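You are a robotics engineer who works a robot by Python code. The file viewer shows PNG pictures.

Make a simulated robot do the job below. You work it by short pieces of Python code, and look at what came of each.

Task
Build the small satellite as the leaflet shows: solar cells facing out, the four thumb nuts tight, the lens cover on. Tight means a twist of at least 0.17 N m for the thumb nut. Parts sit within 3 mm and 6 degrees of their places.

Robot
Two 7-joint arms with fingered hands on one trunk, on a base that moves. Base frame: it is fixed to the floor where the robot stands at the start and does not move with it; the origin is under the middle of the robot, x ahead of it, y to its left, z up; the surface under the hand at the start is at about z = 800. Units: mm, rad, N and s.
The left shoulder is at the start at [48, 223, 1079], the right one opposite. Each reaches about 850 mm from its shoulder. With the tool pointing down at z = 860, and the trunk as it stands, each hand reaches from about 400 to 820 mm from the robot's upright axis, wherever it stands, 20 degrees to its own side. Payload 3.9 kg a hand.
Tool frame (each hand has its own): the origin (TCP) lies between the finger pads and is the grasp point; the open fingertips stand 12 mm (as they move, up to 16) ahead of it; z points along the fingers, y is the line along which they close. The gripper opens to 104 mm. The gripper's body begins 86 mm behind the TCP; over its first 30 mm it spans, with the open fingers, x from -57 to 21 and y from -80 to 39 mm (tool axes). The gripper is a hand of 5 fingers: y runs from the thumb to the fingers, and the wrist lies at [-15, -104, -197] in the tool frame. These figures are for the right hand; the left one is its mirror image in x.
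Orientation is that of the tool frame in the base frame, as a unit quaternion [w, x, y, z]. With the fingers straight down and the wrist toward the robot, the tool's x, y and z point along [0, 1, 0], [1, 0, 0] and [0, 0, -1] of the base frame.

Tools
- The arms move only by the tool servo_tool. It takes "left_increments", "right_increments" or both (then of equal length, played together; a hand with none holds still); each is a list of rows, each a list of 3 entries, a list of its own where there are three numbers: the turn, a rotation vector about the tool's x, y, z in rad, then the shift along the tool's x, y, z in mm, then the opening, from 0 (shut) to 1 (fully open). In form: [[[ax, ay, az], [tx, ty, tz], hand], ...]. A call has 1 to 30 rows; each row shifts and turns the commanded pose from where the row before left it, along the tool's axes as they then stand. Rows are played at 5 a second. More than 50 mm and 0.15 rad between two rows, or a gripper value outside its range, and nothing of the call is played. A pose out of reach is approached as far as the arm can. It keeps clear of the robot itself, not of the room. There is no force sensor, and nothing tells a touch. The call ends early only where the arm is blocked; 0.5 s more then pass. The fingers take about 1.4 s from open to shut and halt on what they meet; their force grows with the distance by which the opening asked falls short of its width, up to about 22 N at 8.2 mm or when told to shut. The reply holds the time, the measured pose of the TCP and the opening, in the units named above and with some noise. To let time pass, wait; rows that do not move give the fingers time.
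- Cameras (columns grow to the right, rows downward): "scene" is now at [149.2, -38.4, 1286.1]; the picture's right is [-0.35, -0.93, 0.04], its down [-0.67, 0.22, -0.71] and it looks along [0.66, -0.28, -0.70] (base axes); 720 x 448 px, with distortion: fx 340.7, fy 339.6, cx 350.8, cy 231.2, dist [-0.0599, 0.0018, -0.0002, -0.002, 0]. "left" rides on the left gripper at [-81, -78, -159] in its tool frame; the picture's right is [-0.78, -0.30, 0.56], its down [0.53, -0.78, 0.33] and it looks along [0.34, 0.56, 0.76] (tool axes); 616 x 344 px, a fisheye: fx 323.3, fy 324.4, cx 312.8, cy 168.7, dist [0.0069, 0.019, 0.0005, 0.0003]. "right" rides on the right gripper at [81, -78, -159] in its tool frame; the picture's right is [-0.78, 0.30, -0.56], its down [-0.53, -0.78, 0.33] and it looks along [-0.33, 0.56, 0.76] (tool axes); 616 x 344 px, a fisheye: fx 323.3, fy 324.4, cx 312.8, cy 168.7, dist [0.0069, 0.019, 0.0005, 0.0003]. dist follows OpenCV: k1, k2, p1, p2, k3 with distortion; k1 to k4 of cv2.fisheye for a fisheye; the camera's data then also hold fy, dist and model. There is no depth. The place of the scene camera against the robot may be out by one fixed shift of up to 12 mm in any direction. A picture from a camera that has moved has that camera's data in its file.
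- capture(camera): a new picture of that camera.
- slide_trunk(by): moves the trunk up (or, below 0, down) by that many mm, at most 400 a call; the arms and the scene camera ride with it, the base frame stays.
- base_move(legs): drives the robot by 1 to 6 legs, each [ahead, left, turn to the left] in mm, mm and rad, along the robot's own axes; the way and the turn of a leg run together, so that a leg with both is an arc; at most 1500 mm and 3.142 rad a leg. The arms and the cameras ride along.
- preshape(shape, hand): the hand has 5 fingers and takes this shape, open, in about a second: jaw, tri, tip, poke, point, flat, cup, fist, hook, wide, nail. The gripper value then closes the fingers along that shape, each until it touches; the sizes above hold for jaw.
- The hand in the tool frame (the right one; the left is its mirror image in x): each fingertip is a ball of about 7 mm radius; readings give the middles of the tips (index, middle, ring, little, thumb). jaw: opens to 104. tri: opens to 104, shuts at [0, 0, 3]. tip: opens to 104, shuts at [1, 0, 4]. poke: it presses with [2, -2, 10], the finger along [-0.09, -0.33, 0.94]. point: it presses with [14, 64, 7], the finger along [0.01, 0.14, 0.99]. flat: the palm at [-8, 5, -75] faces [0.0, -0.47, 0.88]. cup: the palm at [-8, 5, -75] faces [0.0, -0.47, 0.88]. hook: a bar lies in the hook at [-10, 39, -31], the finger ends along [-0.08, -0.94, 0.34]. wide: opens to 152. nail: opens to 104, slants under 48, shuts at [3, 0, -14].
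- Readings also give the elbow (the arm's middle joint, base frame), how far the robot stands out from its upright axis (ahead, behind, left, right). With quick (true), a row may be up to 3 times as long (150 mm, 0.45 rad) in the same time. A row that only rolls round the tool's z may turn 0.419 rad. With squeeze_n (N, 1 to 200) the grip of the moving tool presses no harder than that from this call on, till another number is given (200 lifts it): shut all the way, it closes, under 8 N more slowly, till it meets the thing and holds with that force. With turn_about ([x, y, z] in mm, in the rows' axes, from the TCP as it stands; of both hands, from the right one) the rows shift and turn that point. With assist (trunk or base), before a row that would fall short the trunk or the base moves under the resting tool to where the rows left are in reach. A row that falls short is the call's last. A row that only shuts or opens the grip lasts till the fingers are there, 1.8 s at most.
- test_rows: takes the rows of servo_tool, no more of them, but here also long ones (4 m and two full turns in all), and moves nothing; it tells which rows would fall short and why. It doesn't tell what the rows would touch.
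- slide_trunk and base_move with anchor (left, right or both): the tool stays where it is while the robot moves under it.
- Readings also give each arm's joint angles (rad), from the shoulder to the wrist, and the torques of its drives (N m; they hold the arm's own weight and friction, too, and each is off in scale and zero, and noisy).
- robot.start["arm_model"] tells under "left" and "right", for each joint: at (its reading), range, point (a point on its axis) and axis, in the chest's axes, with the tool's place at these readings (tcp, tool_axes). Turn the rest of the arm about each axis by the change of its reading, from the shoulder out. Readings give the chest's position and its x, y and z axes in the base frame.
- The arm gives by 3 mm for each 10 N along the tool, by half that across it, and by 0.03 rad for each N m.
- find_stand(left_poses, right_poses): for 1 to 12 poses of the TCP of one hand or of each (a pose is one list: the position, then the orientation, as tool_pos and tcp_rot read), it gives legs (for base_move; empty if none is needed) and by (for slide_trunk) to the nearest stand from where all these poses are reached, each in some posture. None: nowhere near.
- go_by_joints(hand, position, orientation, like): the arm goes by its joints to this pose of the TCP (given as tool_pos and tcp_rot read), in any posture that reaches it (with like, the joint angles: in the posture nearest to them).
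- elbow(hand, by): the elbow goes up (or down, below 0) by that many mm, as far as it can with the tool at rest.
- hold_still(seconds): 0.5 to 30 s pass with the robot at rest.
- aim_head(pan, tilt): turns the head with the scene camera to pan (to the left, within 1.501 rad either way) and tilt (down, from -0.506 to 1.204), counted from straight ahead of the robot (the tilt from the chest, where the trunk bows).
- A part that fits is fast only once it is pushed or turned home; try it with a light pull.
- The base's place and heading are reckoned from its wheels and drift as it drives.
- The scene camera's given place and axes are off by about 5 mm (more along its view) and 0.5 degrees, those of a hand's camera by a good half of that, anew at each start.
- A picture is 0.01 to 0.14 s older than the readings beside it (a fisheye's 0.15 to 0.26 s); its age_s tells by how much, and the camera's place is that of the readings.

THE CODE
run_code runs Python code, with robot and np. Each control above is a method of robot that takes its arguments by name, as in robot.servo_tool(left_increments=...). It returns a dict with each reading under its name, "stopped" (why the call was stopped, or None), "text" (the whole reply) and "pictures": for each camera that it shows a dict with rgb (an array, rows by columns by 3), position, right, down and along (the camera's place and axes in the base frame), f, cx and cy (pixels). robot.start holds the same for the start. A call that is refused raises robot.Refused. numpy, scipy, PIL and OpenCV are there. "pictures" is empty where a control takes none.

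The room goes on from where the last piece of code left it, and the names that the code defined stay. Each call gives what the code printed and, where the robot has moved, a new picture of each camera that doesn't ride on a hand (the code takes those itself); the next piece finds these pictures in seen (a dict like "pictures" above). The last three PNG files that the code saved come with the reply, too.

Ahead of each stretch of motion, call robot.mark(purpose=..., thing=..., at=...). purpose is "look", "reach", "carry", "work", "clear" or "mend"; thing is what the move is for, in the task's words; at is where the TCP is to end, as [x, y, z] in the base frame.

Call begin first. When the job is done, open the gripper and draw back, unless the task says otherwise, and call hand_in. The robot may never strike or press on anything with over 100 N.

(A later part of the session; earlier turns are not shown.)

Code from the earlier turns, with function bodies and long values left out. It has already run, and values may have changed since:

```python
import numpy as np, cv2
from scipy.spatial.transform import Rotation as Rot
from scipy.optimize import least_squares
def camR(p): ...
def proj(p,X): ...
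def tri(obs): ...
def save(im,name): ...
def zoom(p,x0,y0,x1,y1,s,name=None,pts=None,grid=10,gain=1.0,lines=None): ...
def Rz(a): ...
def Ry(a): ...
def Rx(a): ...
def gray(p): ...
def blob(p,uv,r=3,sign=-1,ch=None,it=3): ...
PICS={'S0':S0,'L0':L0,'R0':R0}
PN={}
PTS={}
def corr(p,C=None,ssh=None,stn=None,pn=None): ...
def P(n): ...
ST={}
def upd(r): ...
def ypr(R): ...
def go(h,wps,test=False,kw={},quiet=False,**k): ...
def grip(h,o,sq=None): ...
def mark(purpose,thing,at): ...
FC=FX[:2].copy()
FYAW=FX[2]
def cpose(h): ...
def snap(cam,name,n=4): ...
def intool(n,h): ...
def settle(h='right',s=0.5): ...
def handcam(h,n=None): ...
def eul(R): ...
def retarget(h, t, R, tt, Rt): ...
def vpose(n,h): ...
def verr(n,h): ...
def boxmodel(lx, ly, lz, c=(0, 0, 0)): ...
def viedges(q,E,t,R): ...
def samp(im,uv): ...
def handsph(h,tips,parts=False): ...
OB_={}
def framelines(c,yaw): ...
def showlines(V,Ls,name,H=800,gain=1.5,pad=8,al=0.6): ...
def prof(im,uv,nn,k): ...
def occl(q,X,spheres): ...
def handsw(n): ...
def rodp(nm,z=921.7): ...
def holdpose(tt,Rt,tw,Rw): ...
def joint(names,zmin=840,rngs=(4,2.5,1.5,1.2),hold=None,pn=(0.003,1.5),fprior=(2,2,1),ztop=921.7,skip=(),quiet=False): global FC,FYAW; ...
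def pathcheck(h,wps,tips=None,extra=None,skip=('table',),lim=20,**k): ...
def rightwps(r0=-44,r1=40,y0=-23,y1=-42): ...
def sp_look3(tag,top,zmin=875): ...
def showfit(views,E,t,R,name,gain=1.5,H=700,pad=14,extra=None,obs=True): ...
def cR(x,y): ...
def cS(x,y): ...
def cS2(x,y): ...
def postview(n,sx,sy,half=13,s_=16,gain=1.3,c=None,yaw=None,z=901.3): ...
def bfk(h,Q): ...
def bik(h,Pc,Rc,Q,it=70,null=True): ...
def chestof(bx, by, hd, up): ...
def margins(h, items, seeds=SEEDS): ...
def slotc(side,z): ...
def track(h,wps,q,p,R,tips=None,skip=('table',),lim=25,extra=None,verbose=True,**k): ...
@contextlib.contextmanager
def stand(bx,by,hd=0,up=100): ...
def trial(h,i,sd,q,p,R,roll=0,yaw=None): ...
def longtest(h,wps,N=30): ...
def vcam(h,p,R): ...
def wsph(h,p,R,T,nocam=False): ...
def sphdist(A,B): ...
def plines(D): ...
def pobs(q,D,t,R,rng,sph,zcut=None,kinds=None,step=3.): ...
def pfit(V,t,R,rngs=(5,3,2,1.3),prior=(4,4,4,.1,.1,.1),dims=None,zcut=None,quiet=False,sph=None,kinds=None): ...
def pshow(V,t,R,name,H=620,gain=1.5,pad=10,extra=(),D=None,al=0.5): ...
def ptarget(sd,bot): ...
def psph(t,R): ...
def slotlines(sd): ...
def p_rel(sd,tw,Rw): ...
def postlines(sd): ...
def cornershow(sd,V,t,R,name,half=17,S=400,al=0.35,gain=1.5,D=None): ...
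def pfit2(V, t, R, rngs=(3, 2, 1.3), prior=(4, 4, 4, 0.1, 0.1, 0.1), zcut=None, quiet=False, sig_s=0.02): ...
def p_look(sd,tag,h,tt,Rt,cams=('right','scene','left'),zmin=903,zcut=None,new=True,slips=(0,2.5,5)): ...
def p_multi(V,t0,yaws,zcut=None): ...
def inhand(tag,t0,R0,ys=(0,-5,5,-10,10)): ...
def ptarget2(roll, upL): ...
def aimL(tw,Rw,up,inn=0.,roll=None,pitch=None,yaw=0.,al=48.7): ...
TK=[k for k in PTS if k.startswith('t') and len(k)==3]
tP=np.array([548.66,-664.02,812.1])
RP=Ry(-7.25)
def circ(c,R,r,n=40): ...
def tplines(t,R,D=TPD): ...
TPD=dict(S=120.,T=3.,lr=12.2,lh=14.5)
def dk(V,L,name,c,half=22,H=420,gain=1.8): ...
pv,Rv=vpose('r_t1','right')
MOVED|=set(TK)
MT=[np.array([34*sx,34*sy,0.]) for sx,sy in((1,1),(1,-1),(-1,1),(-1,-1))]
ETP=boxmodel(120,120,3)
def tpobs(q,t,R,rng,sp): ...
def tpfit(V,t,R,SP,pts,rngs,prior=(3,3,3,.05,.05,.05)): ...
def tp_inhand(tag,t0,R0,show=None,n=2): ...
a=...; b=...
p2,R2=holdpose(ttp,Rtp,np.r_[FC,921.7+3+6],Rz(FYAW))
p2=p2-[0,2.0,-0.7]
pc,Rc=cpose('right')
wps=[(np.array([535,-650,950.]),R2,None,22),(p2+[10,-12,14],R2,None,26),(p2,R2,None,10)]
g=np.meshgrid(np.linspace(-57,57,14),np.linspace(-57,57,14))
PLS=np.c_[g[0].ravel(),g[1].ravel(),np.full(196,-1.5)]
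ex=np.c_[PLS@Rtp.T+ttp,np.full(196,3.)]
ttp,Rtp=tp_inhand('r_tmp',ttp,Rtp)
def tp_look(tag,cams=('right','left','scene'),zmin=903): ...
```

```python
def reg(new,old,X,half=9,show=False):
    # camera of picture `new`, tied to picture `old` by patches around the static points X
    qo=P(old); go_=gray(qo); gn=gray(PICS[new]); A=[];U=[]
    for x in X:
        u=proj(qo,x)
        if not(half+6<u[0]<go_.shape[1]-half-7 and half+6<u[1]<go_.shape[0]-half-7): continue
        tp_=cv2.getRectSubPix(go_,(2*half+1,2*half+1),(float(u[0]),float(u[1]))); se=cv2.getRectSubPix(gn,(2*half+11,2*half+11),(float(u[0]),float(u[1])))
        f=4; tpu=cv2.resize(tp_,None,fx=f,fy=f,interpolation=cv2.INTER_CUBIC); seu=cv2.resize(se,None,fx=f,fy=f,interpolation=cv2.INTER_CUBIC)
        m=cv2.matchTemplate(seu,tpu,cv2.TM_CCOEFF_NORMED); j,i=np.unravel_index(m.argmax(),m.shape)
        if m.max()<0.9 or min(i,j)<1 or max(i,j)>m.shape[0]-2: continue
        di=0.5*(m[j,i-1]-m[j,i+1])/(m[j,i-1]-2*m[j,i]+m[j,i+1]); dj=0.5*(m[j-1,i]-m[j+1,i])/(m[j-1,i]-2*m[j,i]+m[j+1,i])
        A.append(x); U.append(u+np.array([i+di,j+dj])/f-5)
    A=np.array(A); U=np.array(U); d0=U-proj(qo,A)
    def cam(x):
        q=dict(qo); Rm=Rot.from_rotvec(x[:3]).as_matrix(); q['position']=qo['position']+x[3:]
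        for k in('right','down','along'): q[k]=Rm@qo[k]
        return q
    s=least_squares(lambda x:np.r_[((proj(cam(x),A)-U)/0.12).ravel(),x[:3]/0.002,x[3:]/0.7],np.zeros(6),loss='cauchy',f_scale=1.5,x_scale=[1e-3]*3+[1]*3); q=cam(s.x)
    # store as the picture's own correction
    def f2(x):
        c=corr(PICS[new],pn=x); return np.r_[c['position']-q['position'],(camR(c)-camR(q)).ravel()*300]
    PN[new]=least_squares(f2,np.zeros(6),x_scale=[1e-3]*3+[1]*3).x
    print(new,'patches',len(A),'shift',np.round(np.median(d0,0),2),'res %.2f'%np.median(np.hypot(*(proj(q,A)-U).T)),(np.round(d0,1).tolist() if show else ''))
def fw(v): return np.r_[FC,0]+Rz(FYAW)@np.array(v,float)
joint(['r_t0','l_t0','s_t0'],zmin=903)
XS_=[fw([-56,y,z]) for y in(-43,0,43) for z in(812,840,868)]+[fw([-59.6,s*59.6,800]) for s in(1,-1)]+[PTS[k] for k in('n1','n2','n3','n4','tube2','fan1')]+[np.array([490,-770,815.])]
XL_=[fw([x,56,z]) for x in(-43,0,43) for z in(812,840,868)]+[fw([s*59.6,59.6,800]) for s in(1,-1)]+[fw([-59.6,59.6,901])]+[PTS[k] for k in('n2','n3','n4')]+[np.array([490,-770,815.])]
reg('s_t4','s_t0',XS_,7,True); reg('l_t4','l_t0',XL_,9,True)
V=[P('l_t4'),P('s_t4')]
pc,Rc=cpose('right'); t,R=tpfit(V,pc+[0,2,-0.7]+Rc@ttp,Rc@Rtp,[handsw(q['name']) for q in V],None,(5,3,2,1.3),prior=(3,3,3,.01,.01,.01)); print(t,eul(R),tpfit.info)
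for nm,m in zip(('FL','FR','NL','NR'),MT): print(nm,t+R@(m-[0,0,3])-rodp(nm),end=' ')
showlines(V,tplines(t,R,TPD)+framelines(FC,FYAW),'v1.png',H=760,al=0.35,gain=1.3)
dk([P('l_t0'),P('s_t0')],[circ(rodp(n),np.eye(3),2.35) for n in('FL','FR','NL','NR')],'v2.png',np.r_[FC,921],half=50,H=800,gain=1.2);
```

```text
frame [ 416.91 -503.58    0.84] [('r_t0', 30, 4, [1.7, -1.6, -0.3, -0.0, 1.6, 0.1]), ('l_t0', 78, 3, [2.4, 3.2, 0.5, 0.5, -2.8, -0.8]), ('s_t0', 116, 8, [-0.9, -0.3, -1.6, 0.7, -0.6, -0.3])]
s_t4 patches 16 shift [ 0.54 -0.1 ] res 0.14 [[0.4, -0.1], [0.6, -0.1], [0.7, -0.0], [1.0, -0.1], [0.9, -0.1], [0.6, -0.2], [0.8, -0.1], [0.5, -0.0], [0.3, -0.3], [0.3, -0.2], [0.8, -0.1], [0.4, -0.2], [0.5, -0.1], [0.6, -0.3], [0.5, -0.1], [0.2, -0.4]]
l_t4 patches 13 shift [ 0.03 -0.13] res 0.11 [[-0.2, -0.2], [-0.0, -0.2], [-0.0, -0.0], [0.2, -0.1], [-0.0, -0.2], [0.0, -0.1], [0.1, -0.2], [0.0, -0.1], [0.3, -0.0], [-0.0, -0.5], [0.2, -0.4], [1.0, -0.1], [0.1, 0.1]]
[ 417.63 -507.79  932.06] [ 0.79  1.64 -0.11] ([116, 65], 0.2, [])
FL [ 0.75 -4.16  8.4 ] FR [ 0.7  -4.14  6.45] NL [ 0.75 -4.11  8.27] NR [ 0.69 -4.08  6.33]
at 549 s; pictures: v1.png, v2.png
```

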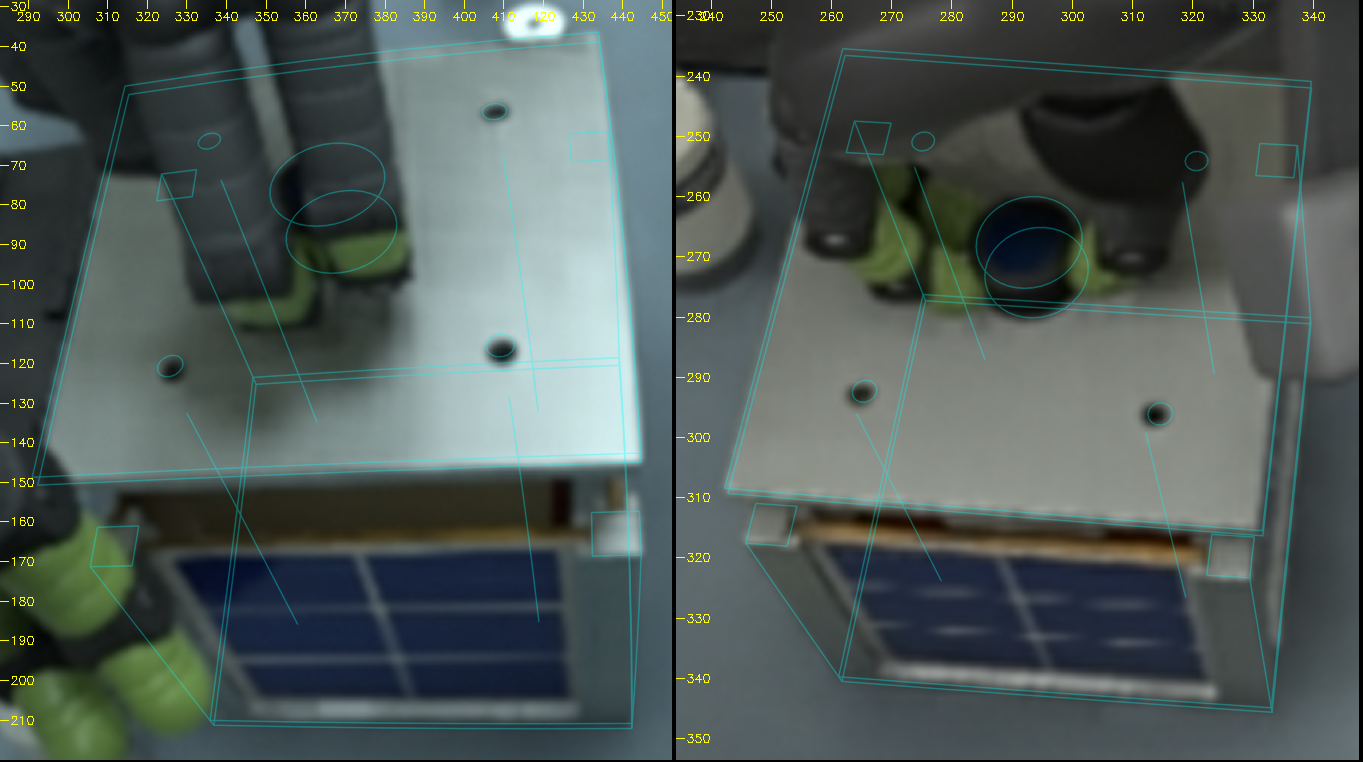

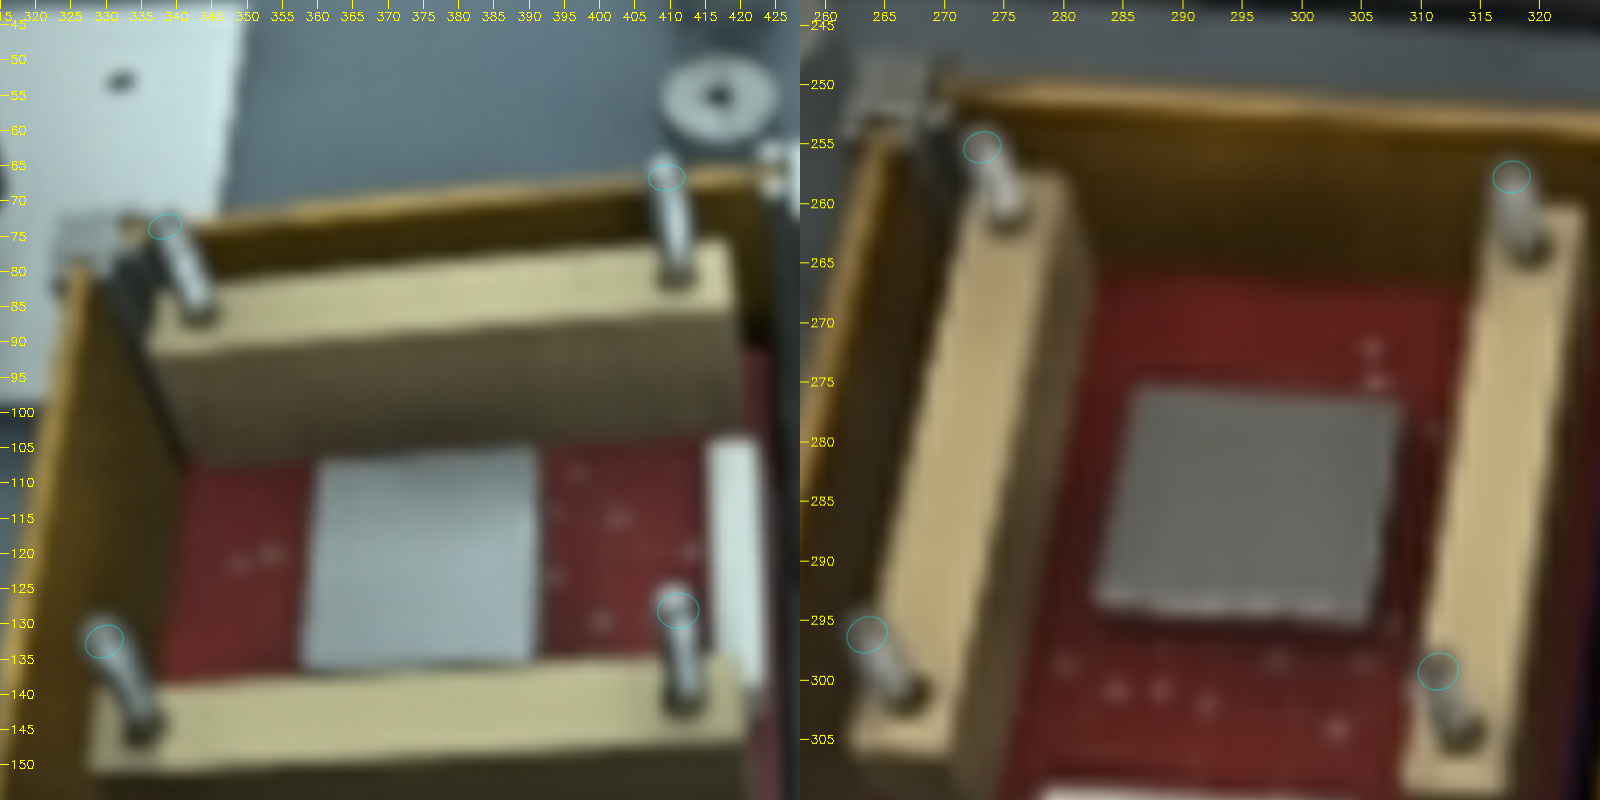

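```python
def tpobs(q,t,R,rng,sp):
    im=q['rgb'].astype(np.float32); O=[]; H,W=im.shape[:2]; h=TPD['S']/2; C=np.array([[h,h,0],[h,-h,0],[-h,-h,0],[-h,h,0],[h,h,0]])
    for p0,p1 in zip(C[:-1],C[1:]):
        L=2*h; s=np.arange(3,L-2,3.)/L; M=p0+s[:,None]*(p1-p0); X=M@R.T+t; uv=proj(q,X); out=(p0+p1)/2/h
        d=proj(q,X+R@(p1-p0)/L*0.5)-uv; d/=np.linalg.norm(d,axis=1,keepdims=True); nn=np.stack([-d[:,1],d[:,0]],1); nn*=np.sign(((proj(q,X+R@out)-uv)*nn).sum(1))[:,None]
        ok=(uv[:,0]>5)&(uv[:,0]<W-6)&(uv[:,1]>5)&(uv[:,1]<H-6)&~occl(q,X,sp); k=np.arange(-rng-2,rng+2.01,.25)
        Cc=samp(im,uv[:,None]+k[None,:,None]*nn[:,None]).mean(2); g=np.zeros(Cc.shape); g[:,2:-2]=Cc[:,:-4]-Cc[:,4:]
        for i in np.where(ok)[0]:
            j=np.where(np.abs(k)<=rng,g[i],0).argmax()
            if g[i,j]<6 or g[i,j]<max(g[i,j-1],g[i,j+1]): continue
            w=np.clip(g[i,j-3:j+4]-.6*g[i,j],0,None); O.append((M[i],uv[i]+(w*k[j-3:j+4]).sum()/w.sum()*nn[i],nn[i]))
    return O
def tpho(V,t,R):
    out=[]
    for q in V:
        X=np.array(MT)@R.T+t; oc=occl(q,X+[0,0,2],handsw(q['name'])); ms=[];us=[]
        for m,x,o in zip(MT,X,oc):
            if o: continue
            uv=proj(q,x); b=blob(q,uv,max(2.5,3*1.5*q['f']/np.linalg.norm(x-q['position'])),-1)
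            if b is not None and np.hypot(*(b-uv))<4: ms.append(m); us.append(b)
        if ms: out.append((q,ms,us))
    return out
def tp_rel(t,R):
    for nm,m in zip(('FL','FR','NL','NR'),MT): print(nm,t+R@(m-[0,0,3])-rodp(nm),end=' ')
    print()
SP=[handsw(q['name']) for q in V]
t0=pc+[0,0,-0.7]+Rc@ttp
t,R=tpfit(V,t0,Rc@Rtp,SP,None,(5,3,2,1.3),prior=(3,3,3,.02,.02,.02)); print(t0,t,eul(R),tpfit.info); tp_rel(t,R)
t,R=tpfit(V,t,R,SP,tpho(V,t,R),(2,1.3),prior=(3,3,3,.02,.02,.02)); print(t,eul(R),tpfit.info); tp_rel(t,R)
showlines(V,tplines(t,R,TPD)+framelines(FC,FYAW),'v1.png',H=760,al=0.35,gain=1.3)
print([q['position'] for q in V])
tips={'NL':((410.4,126.8),(263.4,296.2)),'FL':((329.3,131.6),(273.2,255.3)),'NR':((409.2,65.2),(311.2,299.0)),'FR':((338,72.5),(317.7,257.8))}
for k,(u1,u2) in tips.items(): X,e=tri([(P('l_t0'),np.array(u1)),(P('s_t0'),np.array(u2))]); print(k,X-rodp(k),e)
ttp,Rtp=tp_inhand('r_tmp',ttp,Rtp,'v2.png')
```

```text
[ 417.33 -505.24  930.63] [ 417.5  -506.96  931.28] [ 0.88  0.84 -0.85] ([107, 67], 0.17, [])
FL [ 0.61 -3.32  7.58] FR [ 0.66 -3.31  6.59] NL [ 0.62 -3.35  6.57] NR [ 0.67 -3.35  5.57] 
[ 417.44 -506.94  931.47] [ 0.87  0.74 -0.84] ([109, 68], 0.19, [[[-0.6, 0.0], [-0.0, 0.2], [-0.1, 0.7]], [[0.3, -0.0], [0.5, -0.1]]])
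FL [ 0.55 -3.31  7.71] FR [ 0.59 -3.3   6.83] NL [ 0.55 -3.33  6.71] NR [ 0.59 -3.33  5.83] 
[array([ 362.94, -323.32, 1135.5 ]), array([ 188.6 , -612.16, 1359.17])]
NL [ 0.03 -0.35  0.93] [[0.58, 0.25], [0.16, -0.33]]
FL [-0.12 -0.33  0.6 ] [[0.35, 0.13], [0.05, -0.2]]
NR [-0.2   0.02  1.76] [[0.24, 0.1], [0.06, -0.16]]
FR [-0.27 -0.38  0.9 ] [[0.36, 0.13], [0.05, -0.24]]
548.9 in tool [-0.45 -1.18 12.23] [  -1.36    0.07 -178.45] ([101], 0.13, []) [[7.7, 15.4, 2.9], [-8.6, 17.9, 4.1]] [0.3, -18.2, 2.8] 19.9
at 549 s; pictures: v1.png, v2.png
```

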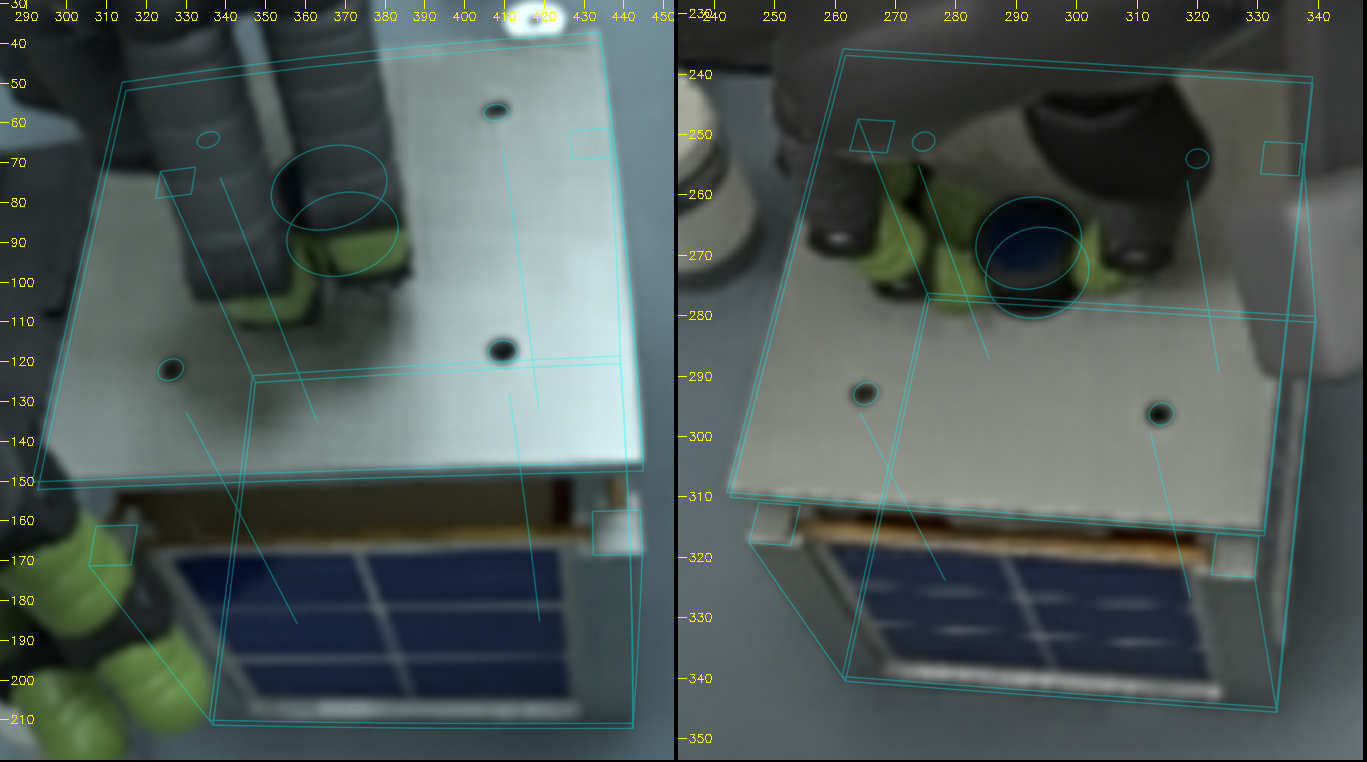

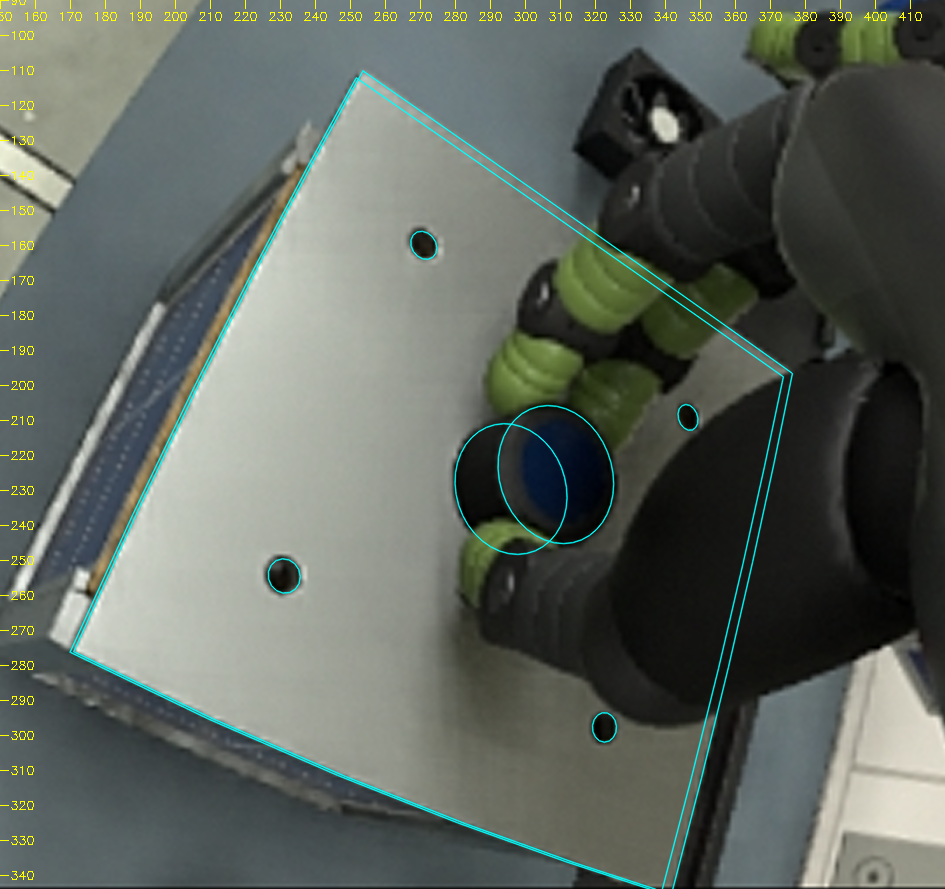

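```python
RO=np.array([-0.14,-0.26,1.0])
Rmid=Rz(0.87)@Rx(0.4)@Ry(-0.45)
p2,R2=retarget('right',t,Rmid,np.r_[FC,921.7+3+2.0]+RO,Rz(FYAW)); print(p2-pc,ypr(R2))
go('right',[(p2,R2,None,2)],w=0.02); settle('right',0.5)
def tp_look(tag,show='v1.png'):
    global ttp,Rtp
    ttp,Rtp=tp_inhand('r_'+tag,ttp,Rtp,'v2.png',n=4)
    snap('left','l_'+tag); snap('scene','s_'+tag); reg('s_'+tag,'s_t0',XS_,7); reg('l_'+tag,'l_t0',XL_,9)
    V=[P('l_'+tag),P('s_'+tag)]; SP=[handsw(q['name']) for q in V]; pc,Rc=cpose('right')
    t,R=tpfit(V,pc+[0.5,-1.5,0]+Rc@ttp,Rc@Rtp,SP,None,(5,3,2,1.3),prior=(3,3,3,.02,.02,.02))
    t,R=tpfit(V,t,R,SP,tpho(V,t,R),(2,1.3),prior=(3,3,3,.02,.02,.02)); print(t,eul(R),tpfit.info); tp_rel(t-RO,R)
    showlines(V,tplines(t,R,TPD)+framelines(FC,FYAW),show,H=700,al=0.3,gain=1.2); return t,R,V
t,R,V=tp_look('t5')
```

```text
[-0.57  3.19 -3.78] [89.27 -1.44  0.37]
right t 550.5 pos [ 415.5  -500.54  940.9 ] ypr [89.44 -1.49  0.45] w 19.9 meas-cmd [0.13 0.72 0.57] [-0.08 -0.05  0.16] stopped None q [1.567, 0.246, -1.667, 1.918, 1.375, -0.855, 0.161]
right t 551.0 pos [ 415.5  -500.64  940.9 ] ypr [89.43 -1.49  0.34] w 19.9 meas-cmd [0.13 0.62 0.57] [ 0.04 -0.05  0.16] stopped None q [1.567, 0.246, -1.667, 1.918, 1.375, -0.855, 0.161]
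551.0 in tool [-0.45 -1.18 12.24] [  -1.13    0.06 -178.61] ([96], 0.12, []) [[7.7, 15.4, 2.9], [-8.6, 17.9, 4.1]] [0.3, -18.2, 2.8] 19.9
s_t5 patches 16 shift [ 0.55 -0.11] res 0.13 
l_t5 patches 12 shift [ 0.13 -0.09] res 0.09 
[ 416.03 -503.09  927.89] [ 0.51 -0.12 -0.03] ([102, 64], 0.24, [[[-0.3, 0.2], [-0.1, 0.3], [-0.1, -0.0]], [[0.6, 0.3]]])
FL [-0.54  0.56  2.14] FR [-0.93  0.55  2.28] NL [-0.54  0.94  2.11] NR [-0.93  0.94  2.25]
at 551 s; pictures: scene, v2.png, v1.png
```

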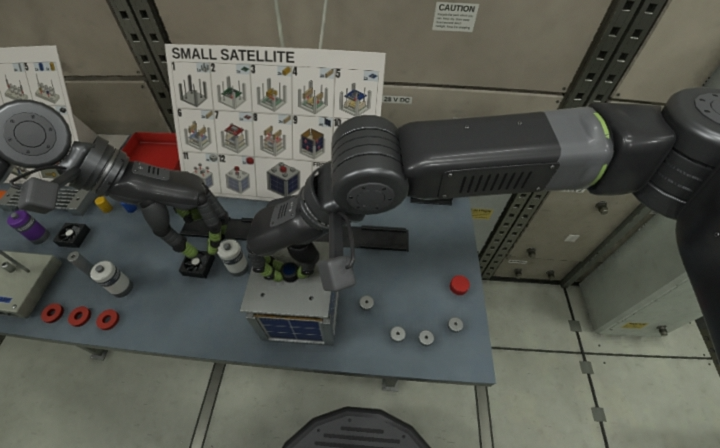

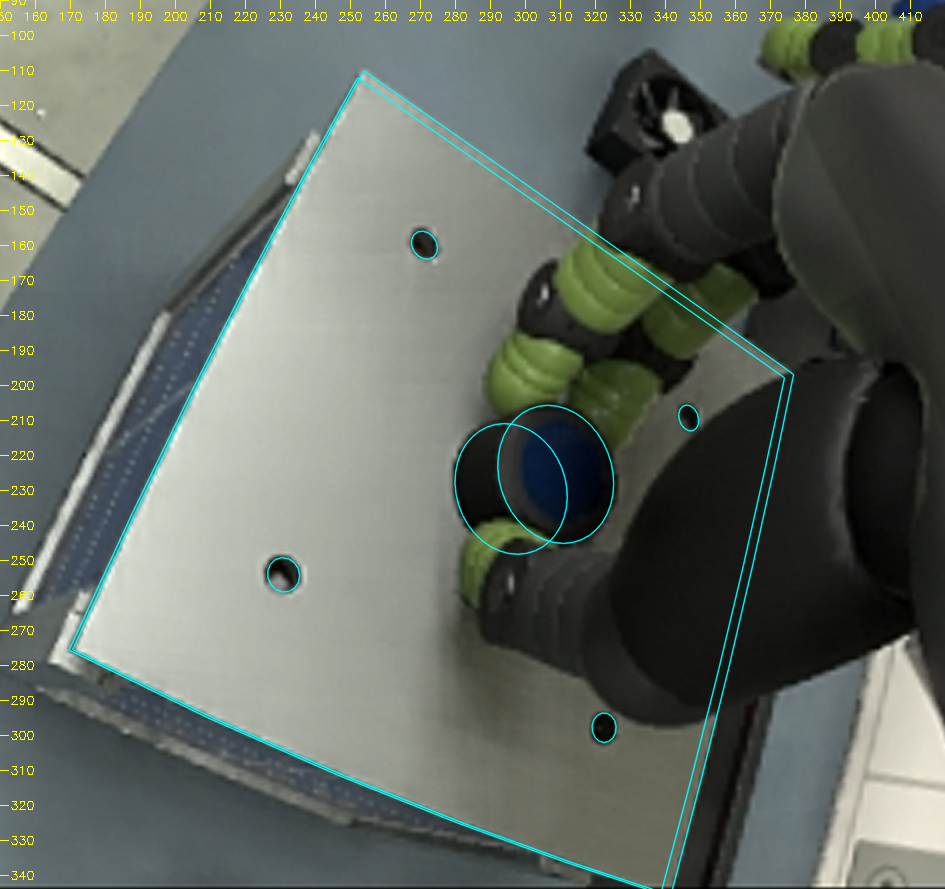

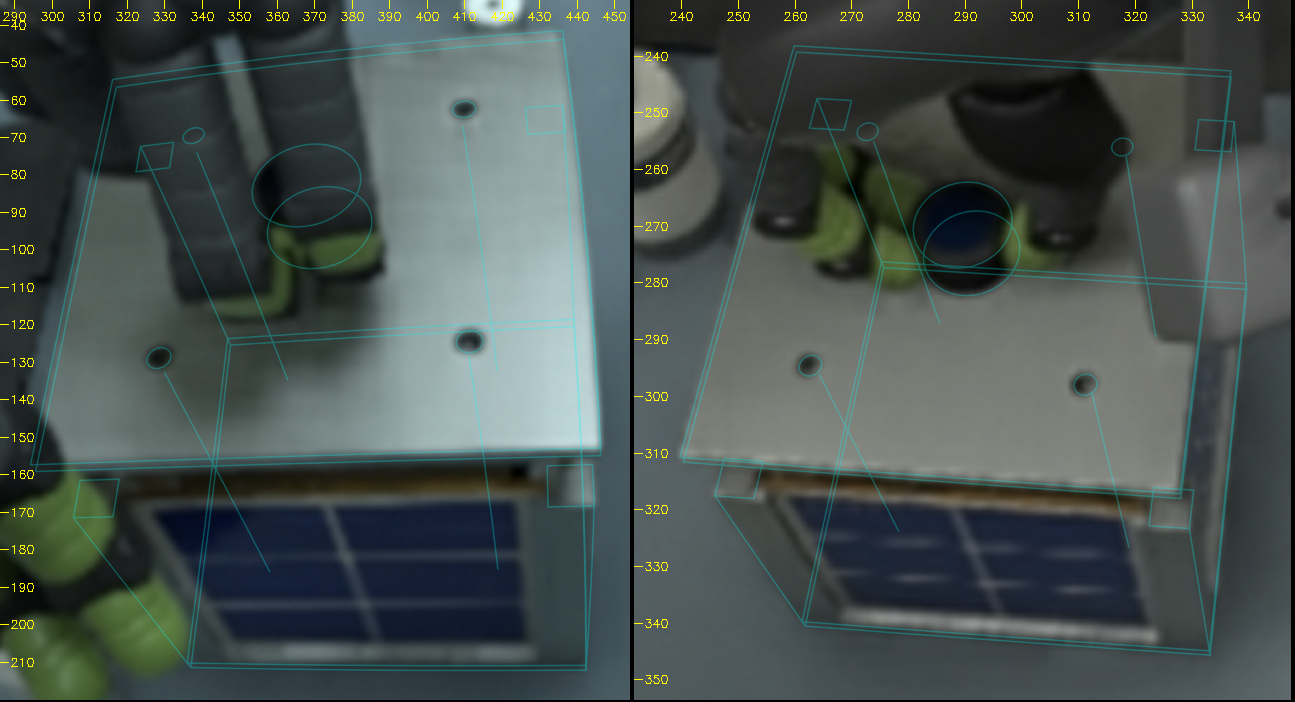

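```python
pc,Rc=cpose('right'); Rn=Rz(0.3)@Rc; a_=pc+[0.7,-0.8,-0.6]
go('right',[(a_,Rn,None,1.0),(a_+[0,0,-7],Rn,None,2.0)],blend=0.3); settle('right',0.5)
t,R,V=tp_look('t6')
```

```text
right t 552.4 pos [ 416.   -504.24  934.8 ] ypr [89.43 -1.49  0.34] w 20.1 meas-cmd [-0.07 -2.18  2.07] [ 0.04 -0.05 -0.14] stopped None q [1.555, 0.251, -1.674, 1.918, 1.363, -0.846, 0.157]
right t 552.9 pos [ 416.   -504.24  934.8 ] ypr [89.43 -1.49  0.34] w 20.1 meas-cmd [-0.07 -2.18  2.07] [ 0.04 -0.05 -0.14] stopped None q [1.555, 0.25, -1.674, 1.916, 1.363, -0.846, 0.157]
552.9 in tool [-0.3  -1.11 12.27] [  -1.37    0.02 -177.93] ([91], 0.12, []) [[7.7, 15.4, 2.9], [-8.6, 17.9, 4.1]] [0.2, -17.0, 3.1] 20.1
s_t6 patches 16 shift [ 0.59 -0.11] res 0.15 
l_t6 patches 13 shift [ 0.11 -0.13] res 0.12 
[ 416.87 -504.51  921.38] [0.85 0.07 0.6 ] ([102, 64], 0.22, [[[-2.6, 2.0], [-0.7, 0.2], [-0.7, 0.7]], [[-0.1, 0.6], [0.5, 0.2]]])
FL [ 0.06 -0.66 -4.63] FR [ 0.08 -0.66 -4.71] NL [ 0.07 -0.67 -3.92] NR [ 0.08 -0.67 -4.  ]
at 553 s; pictures: scene, v2.png, v1.png
```

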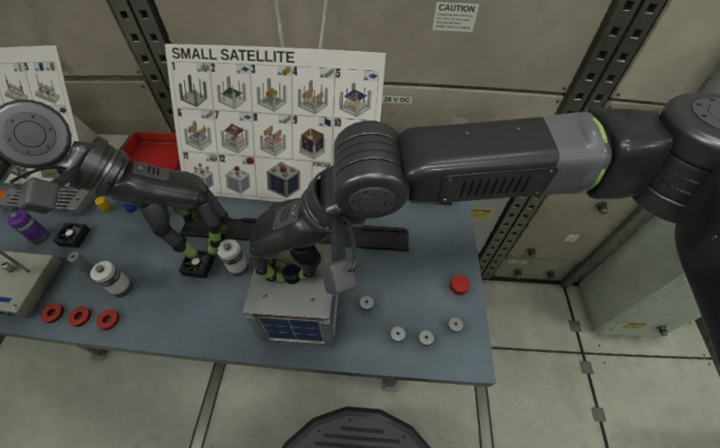

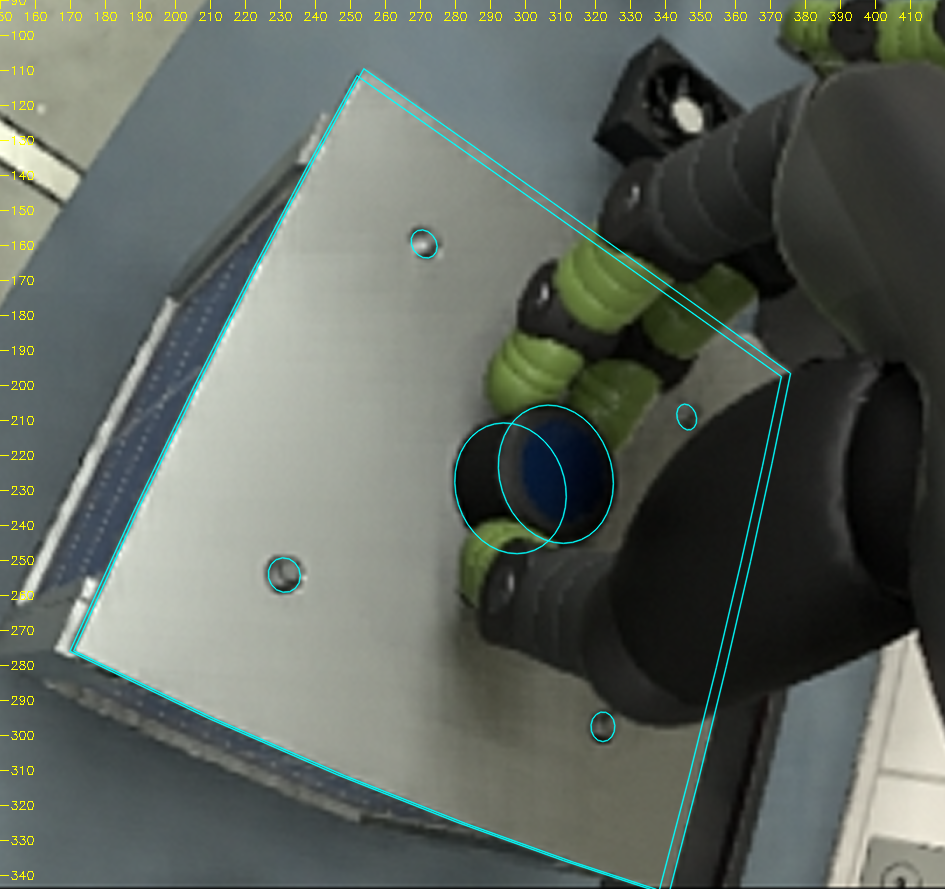

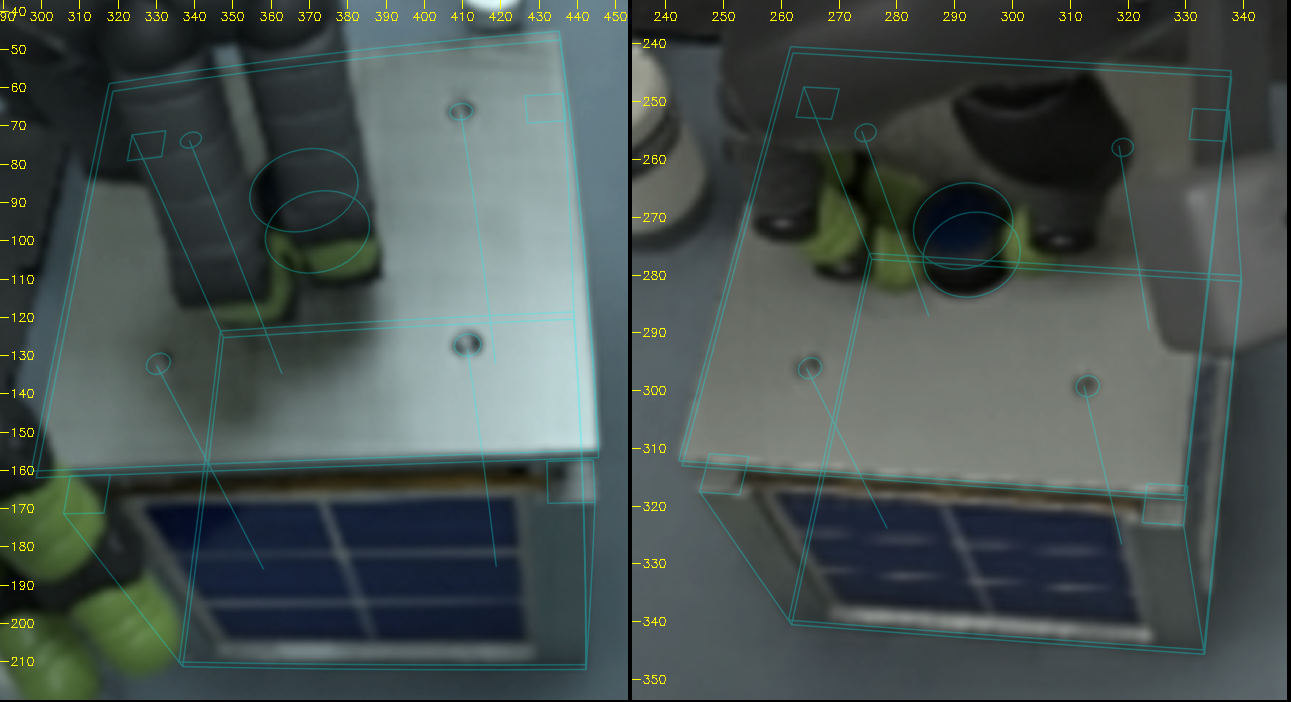

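```python
pc,Rc=cpose('right')
go('right',[(pc+[0,0.5,-17.8],Rc,None,4.0)]); settle('right',0.5)
t,R,V=tp_look('t7')
```

```text
right t 554.6 pos [ 415.9  -502.44  922.6 ] ypr [89.31 -1.6  -0.01] w 19.6 meas-cmd [-0.17 -0.88  7.67] [ 0.38 -0.16 -0.25] stopped None q [1.529, 0.251, -1.688, 1.909, 1.333, -0.831, 0.155]
right t 555.1 pos [ 415.9  -502.44  922.6 ] ypr [89.32 -1.6   0.1 ] w 19.6 meas-cmd [-0.17 -0.88  7.67] [ 0.27 -0.16 -0.25] stopped None q [1.529, 0.251, -1.688, 1.909, 1.333, -0.831, 0.155]
555.1 in tool [-0.05 -1.57 11.91] [  -1.65    0.26 -174.44] ([85], 0.13, []) [[7.7, 15.4, 2.9], [-8.6, 17.9, 4.1]] [-0.3, -17.6, 2.5] 19.6
s_t7 patches 14 shift [ 0.27 -0.46] res 0.11 
l_t7 patches 13 shift [-0.56 -0.02] res 0.09 
[ 417.09 -504.71  910.09] [0.93 0.19 3.9 ] ([85, 47], 0.16, [[[-2.8, 1.9], [1.7, 0.8], [2.5, 1.4]], [[-1.4, 0.5]]])
FL [ -0.01  -0.8  -17.81] FR [  0.1   -0.8  -18.04] NL [  0.15  -0.92 -13.18] NR [  0.25  -0.92 -13.41]
at 555 s; pictures: scene, v2.png, v1.png
```

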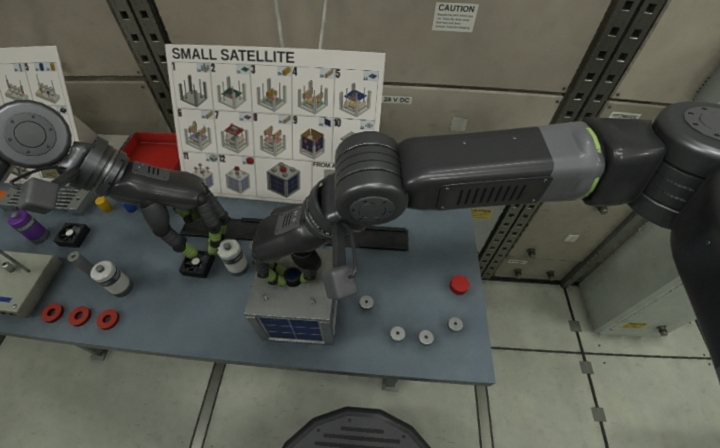

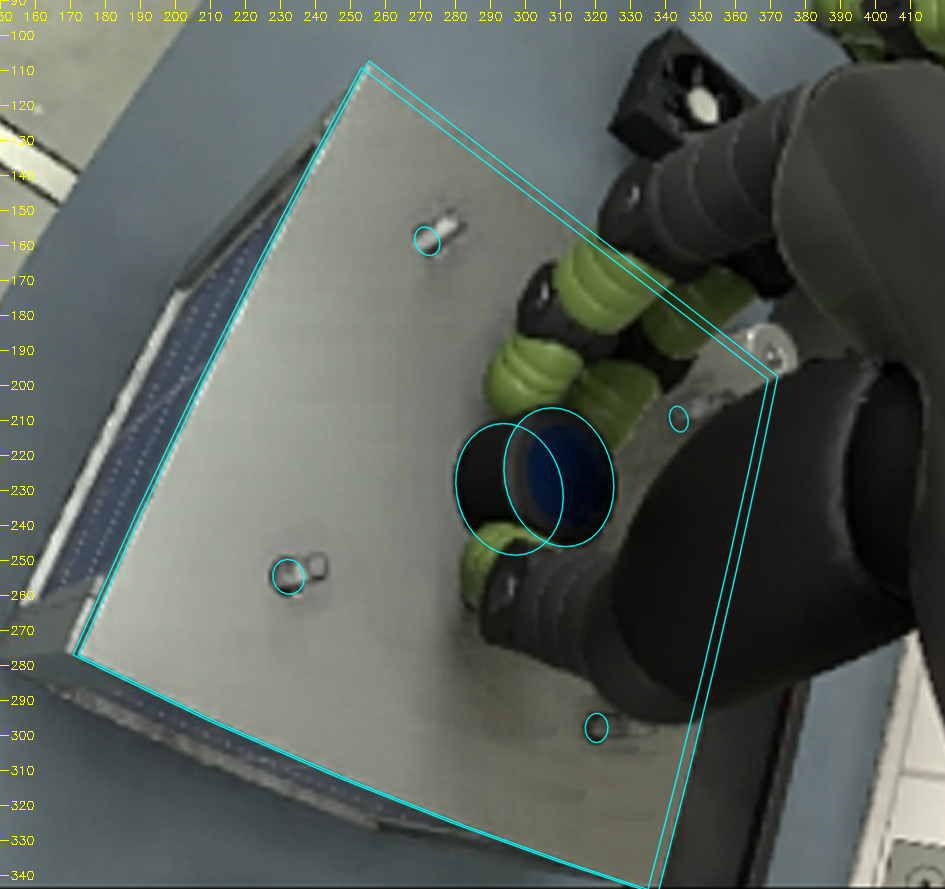

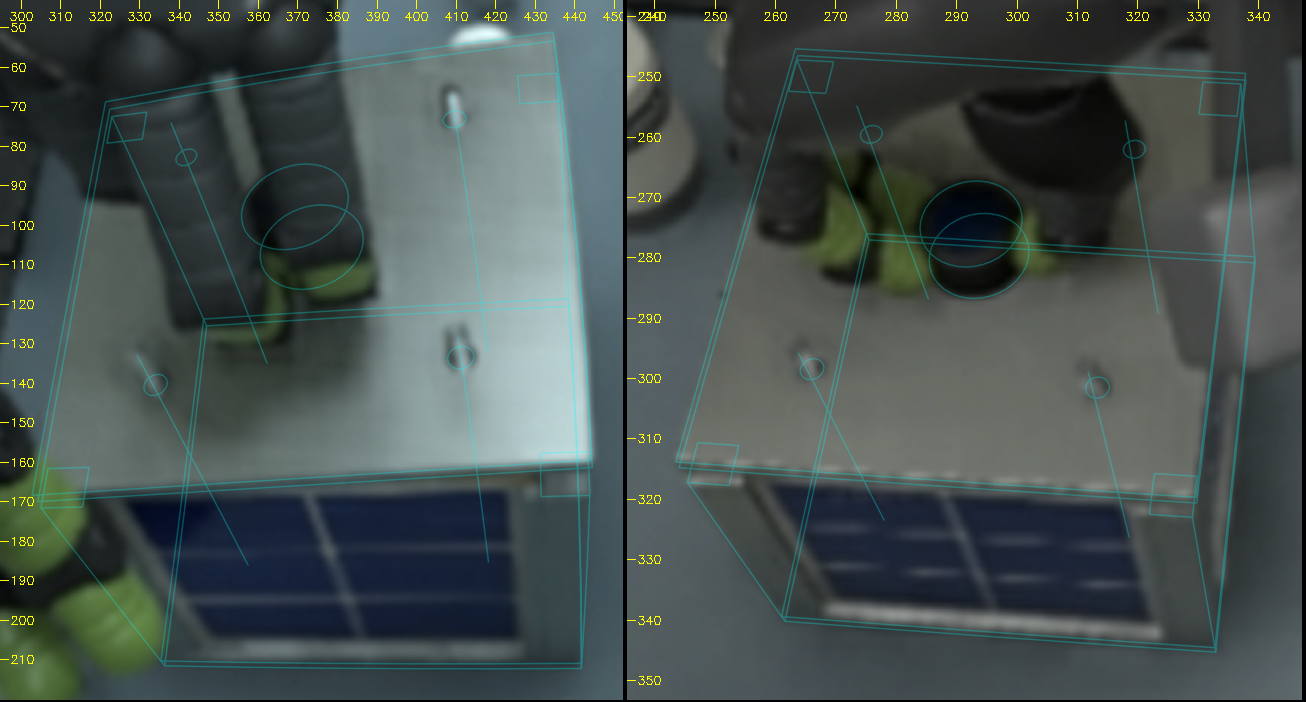

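```python
a1=zoom(P('l_t7'),380,110,460,200,9,gain=1.5); a2=zoom(P('l_t0'),380,110,460,200,9,gain=1.3)
save(np.hstack([a1,a2]),'v1.png')
a1=zoom(P('s_t7'),238,285,345,350,8,gain=2); a2=zoom(P('s_t0'),238,285,345,350,8,gain=1.8)
save(np.hstack([a1,a2]),'v2.png')
a1=zoom(P('r_t7'),140,100,290,310,4.5,gain=1.6); a2=zoom(P('r_t6'),140,100,290,310,4.5,gain=1.6)
save(np.hstack([a1,a2]),'v3.png')
print(ST['right_torques'] if 'right_torques' in ST else [k for k in ST])
```

```text
['stopped', 'text', 't', 'left_tool_pos', 'left_tcp_rot', 'left_grip_width', 'left_shape', 'left_fingertips', 'left_joint angles', 'left_joint torques', 'left_elbow', 'right_tool_pos', 'right_tcp_rot', 'right_grip_width', 'right_shape', 'right_fingertips', 'right_joint angles', 'right_joint torques', 'right_elbow', 'trunk travel left (down, up)', 'robot x, y, heading', 'stands out', 'chest position', 'chest axes', 'head pan, tilt', "right joints allow a turn about the tool's z of", "left joints allow a turn about the tool's z of"]
at 555 s; pictures: v1.png, v2.png, v3.png
```

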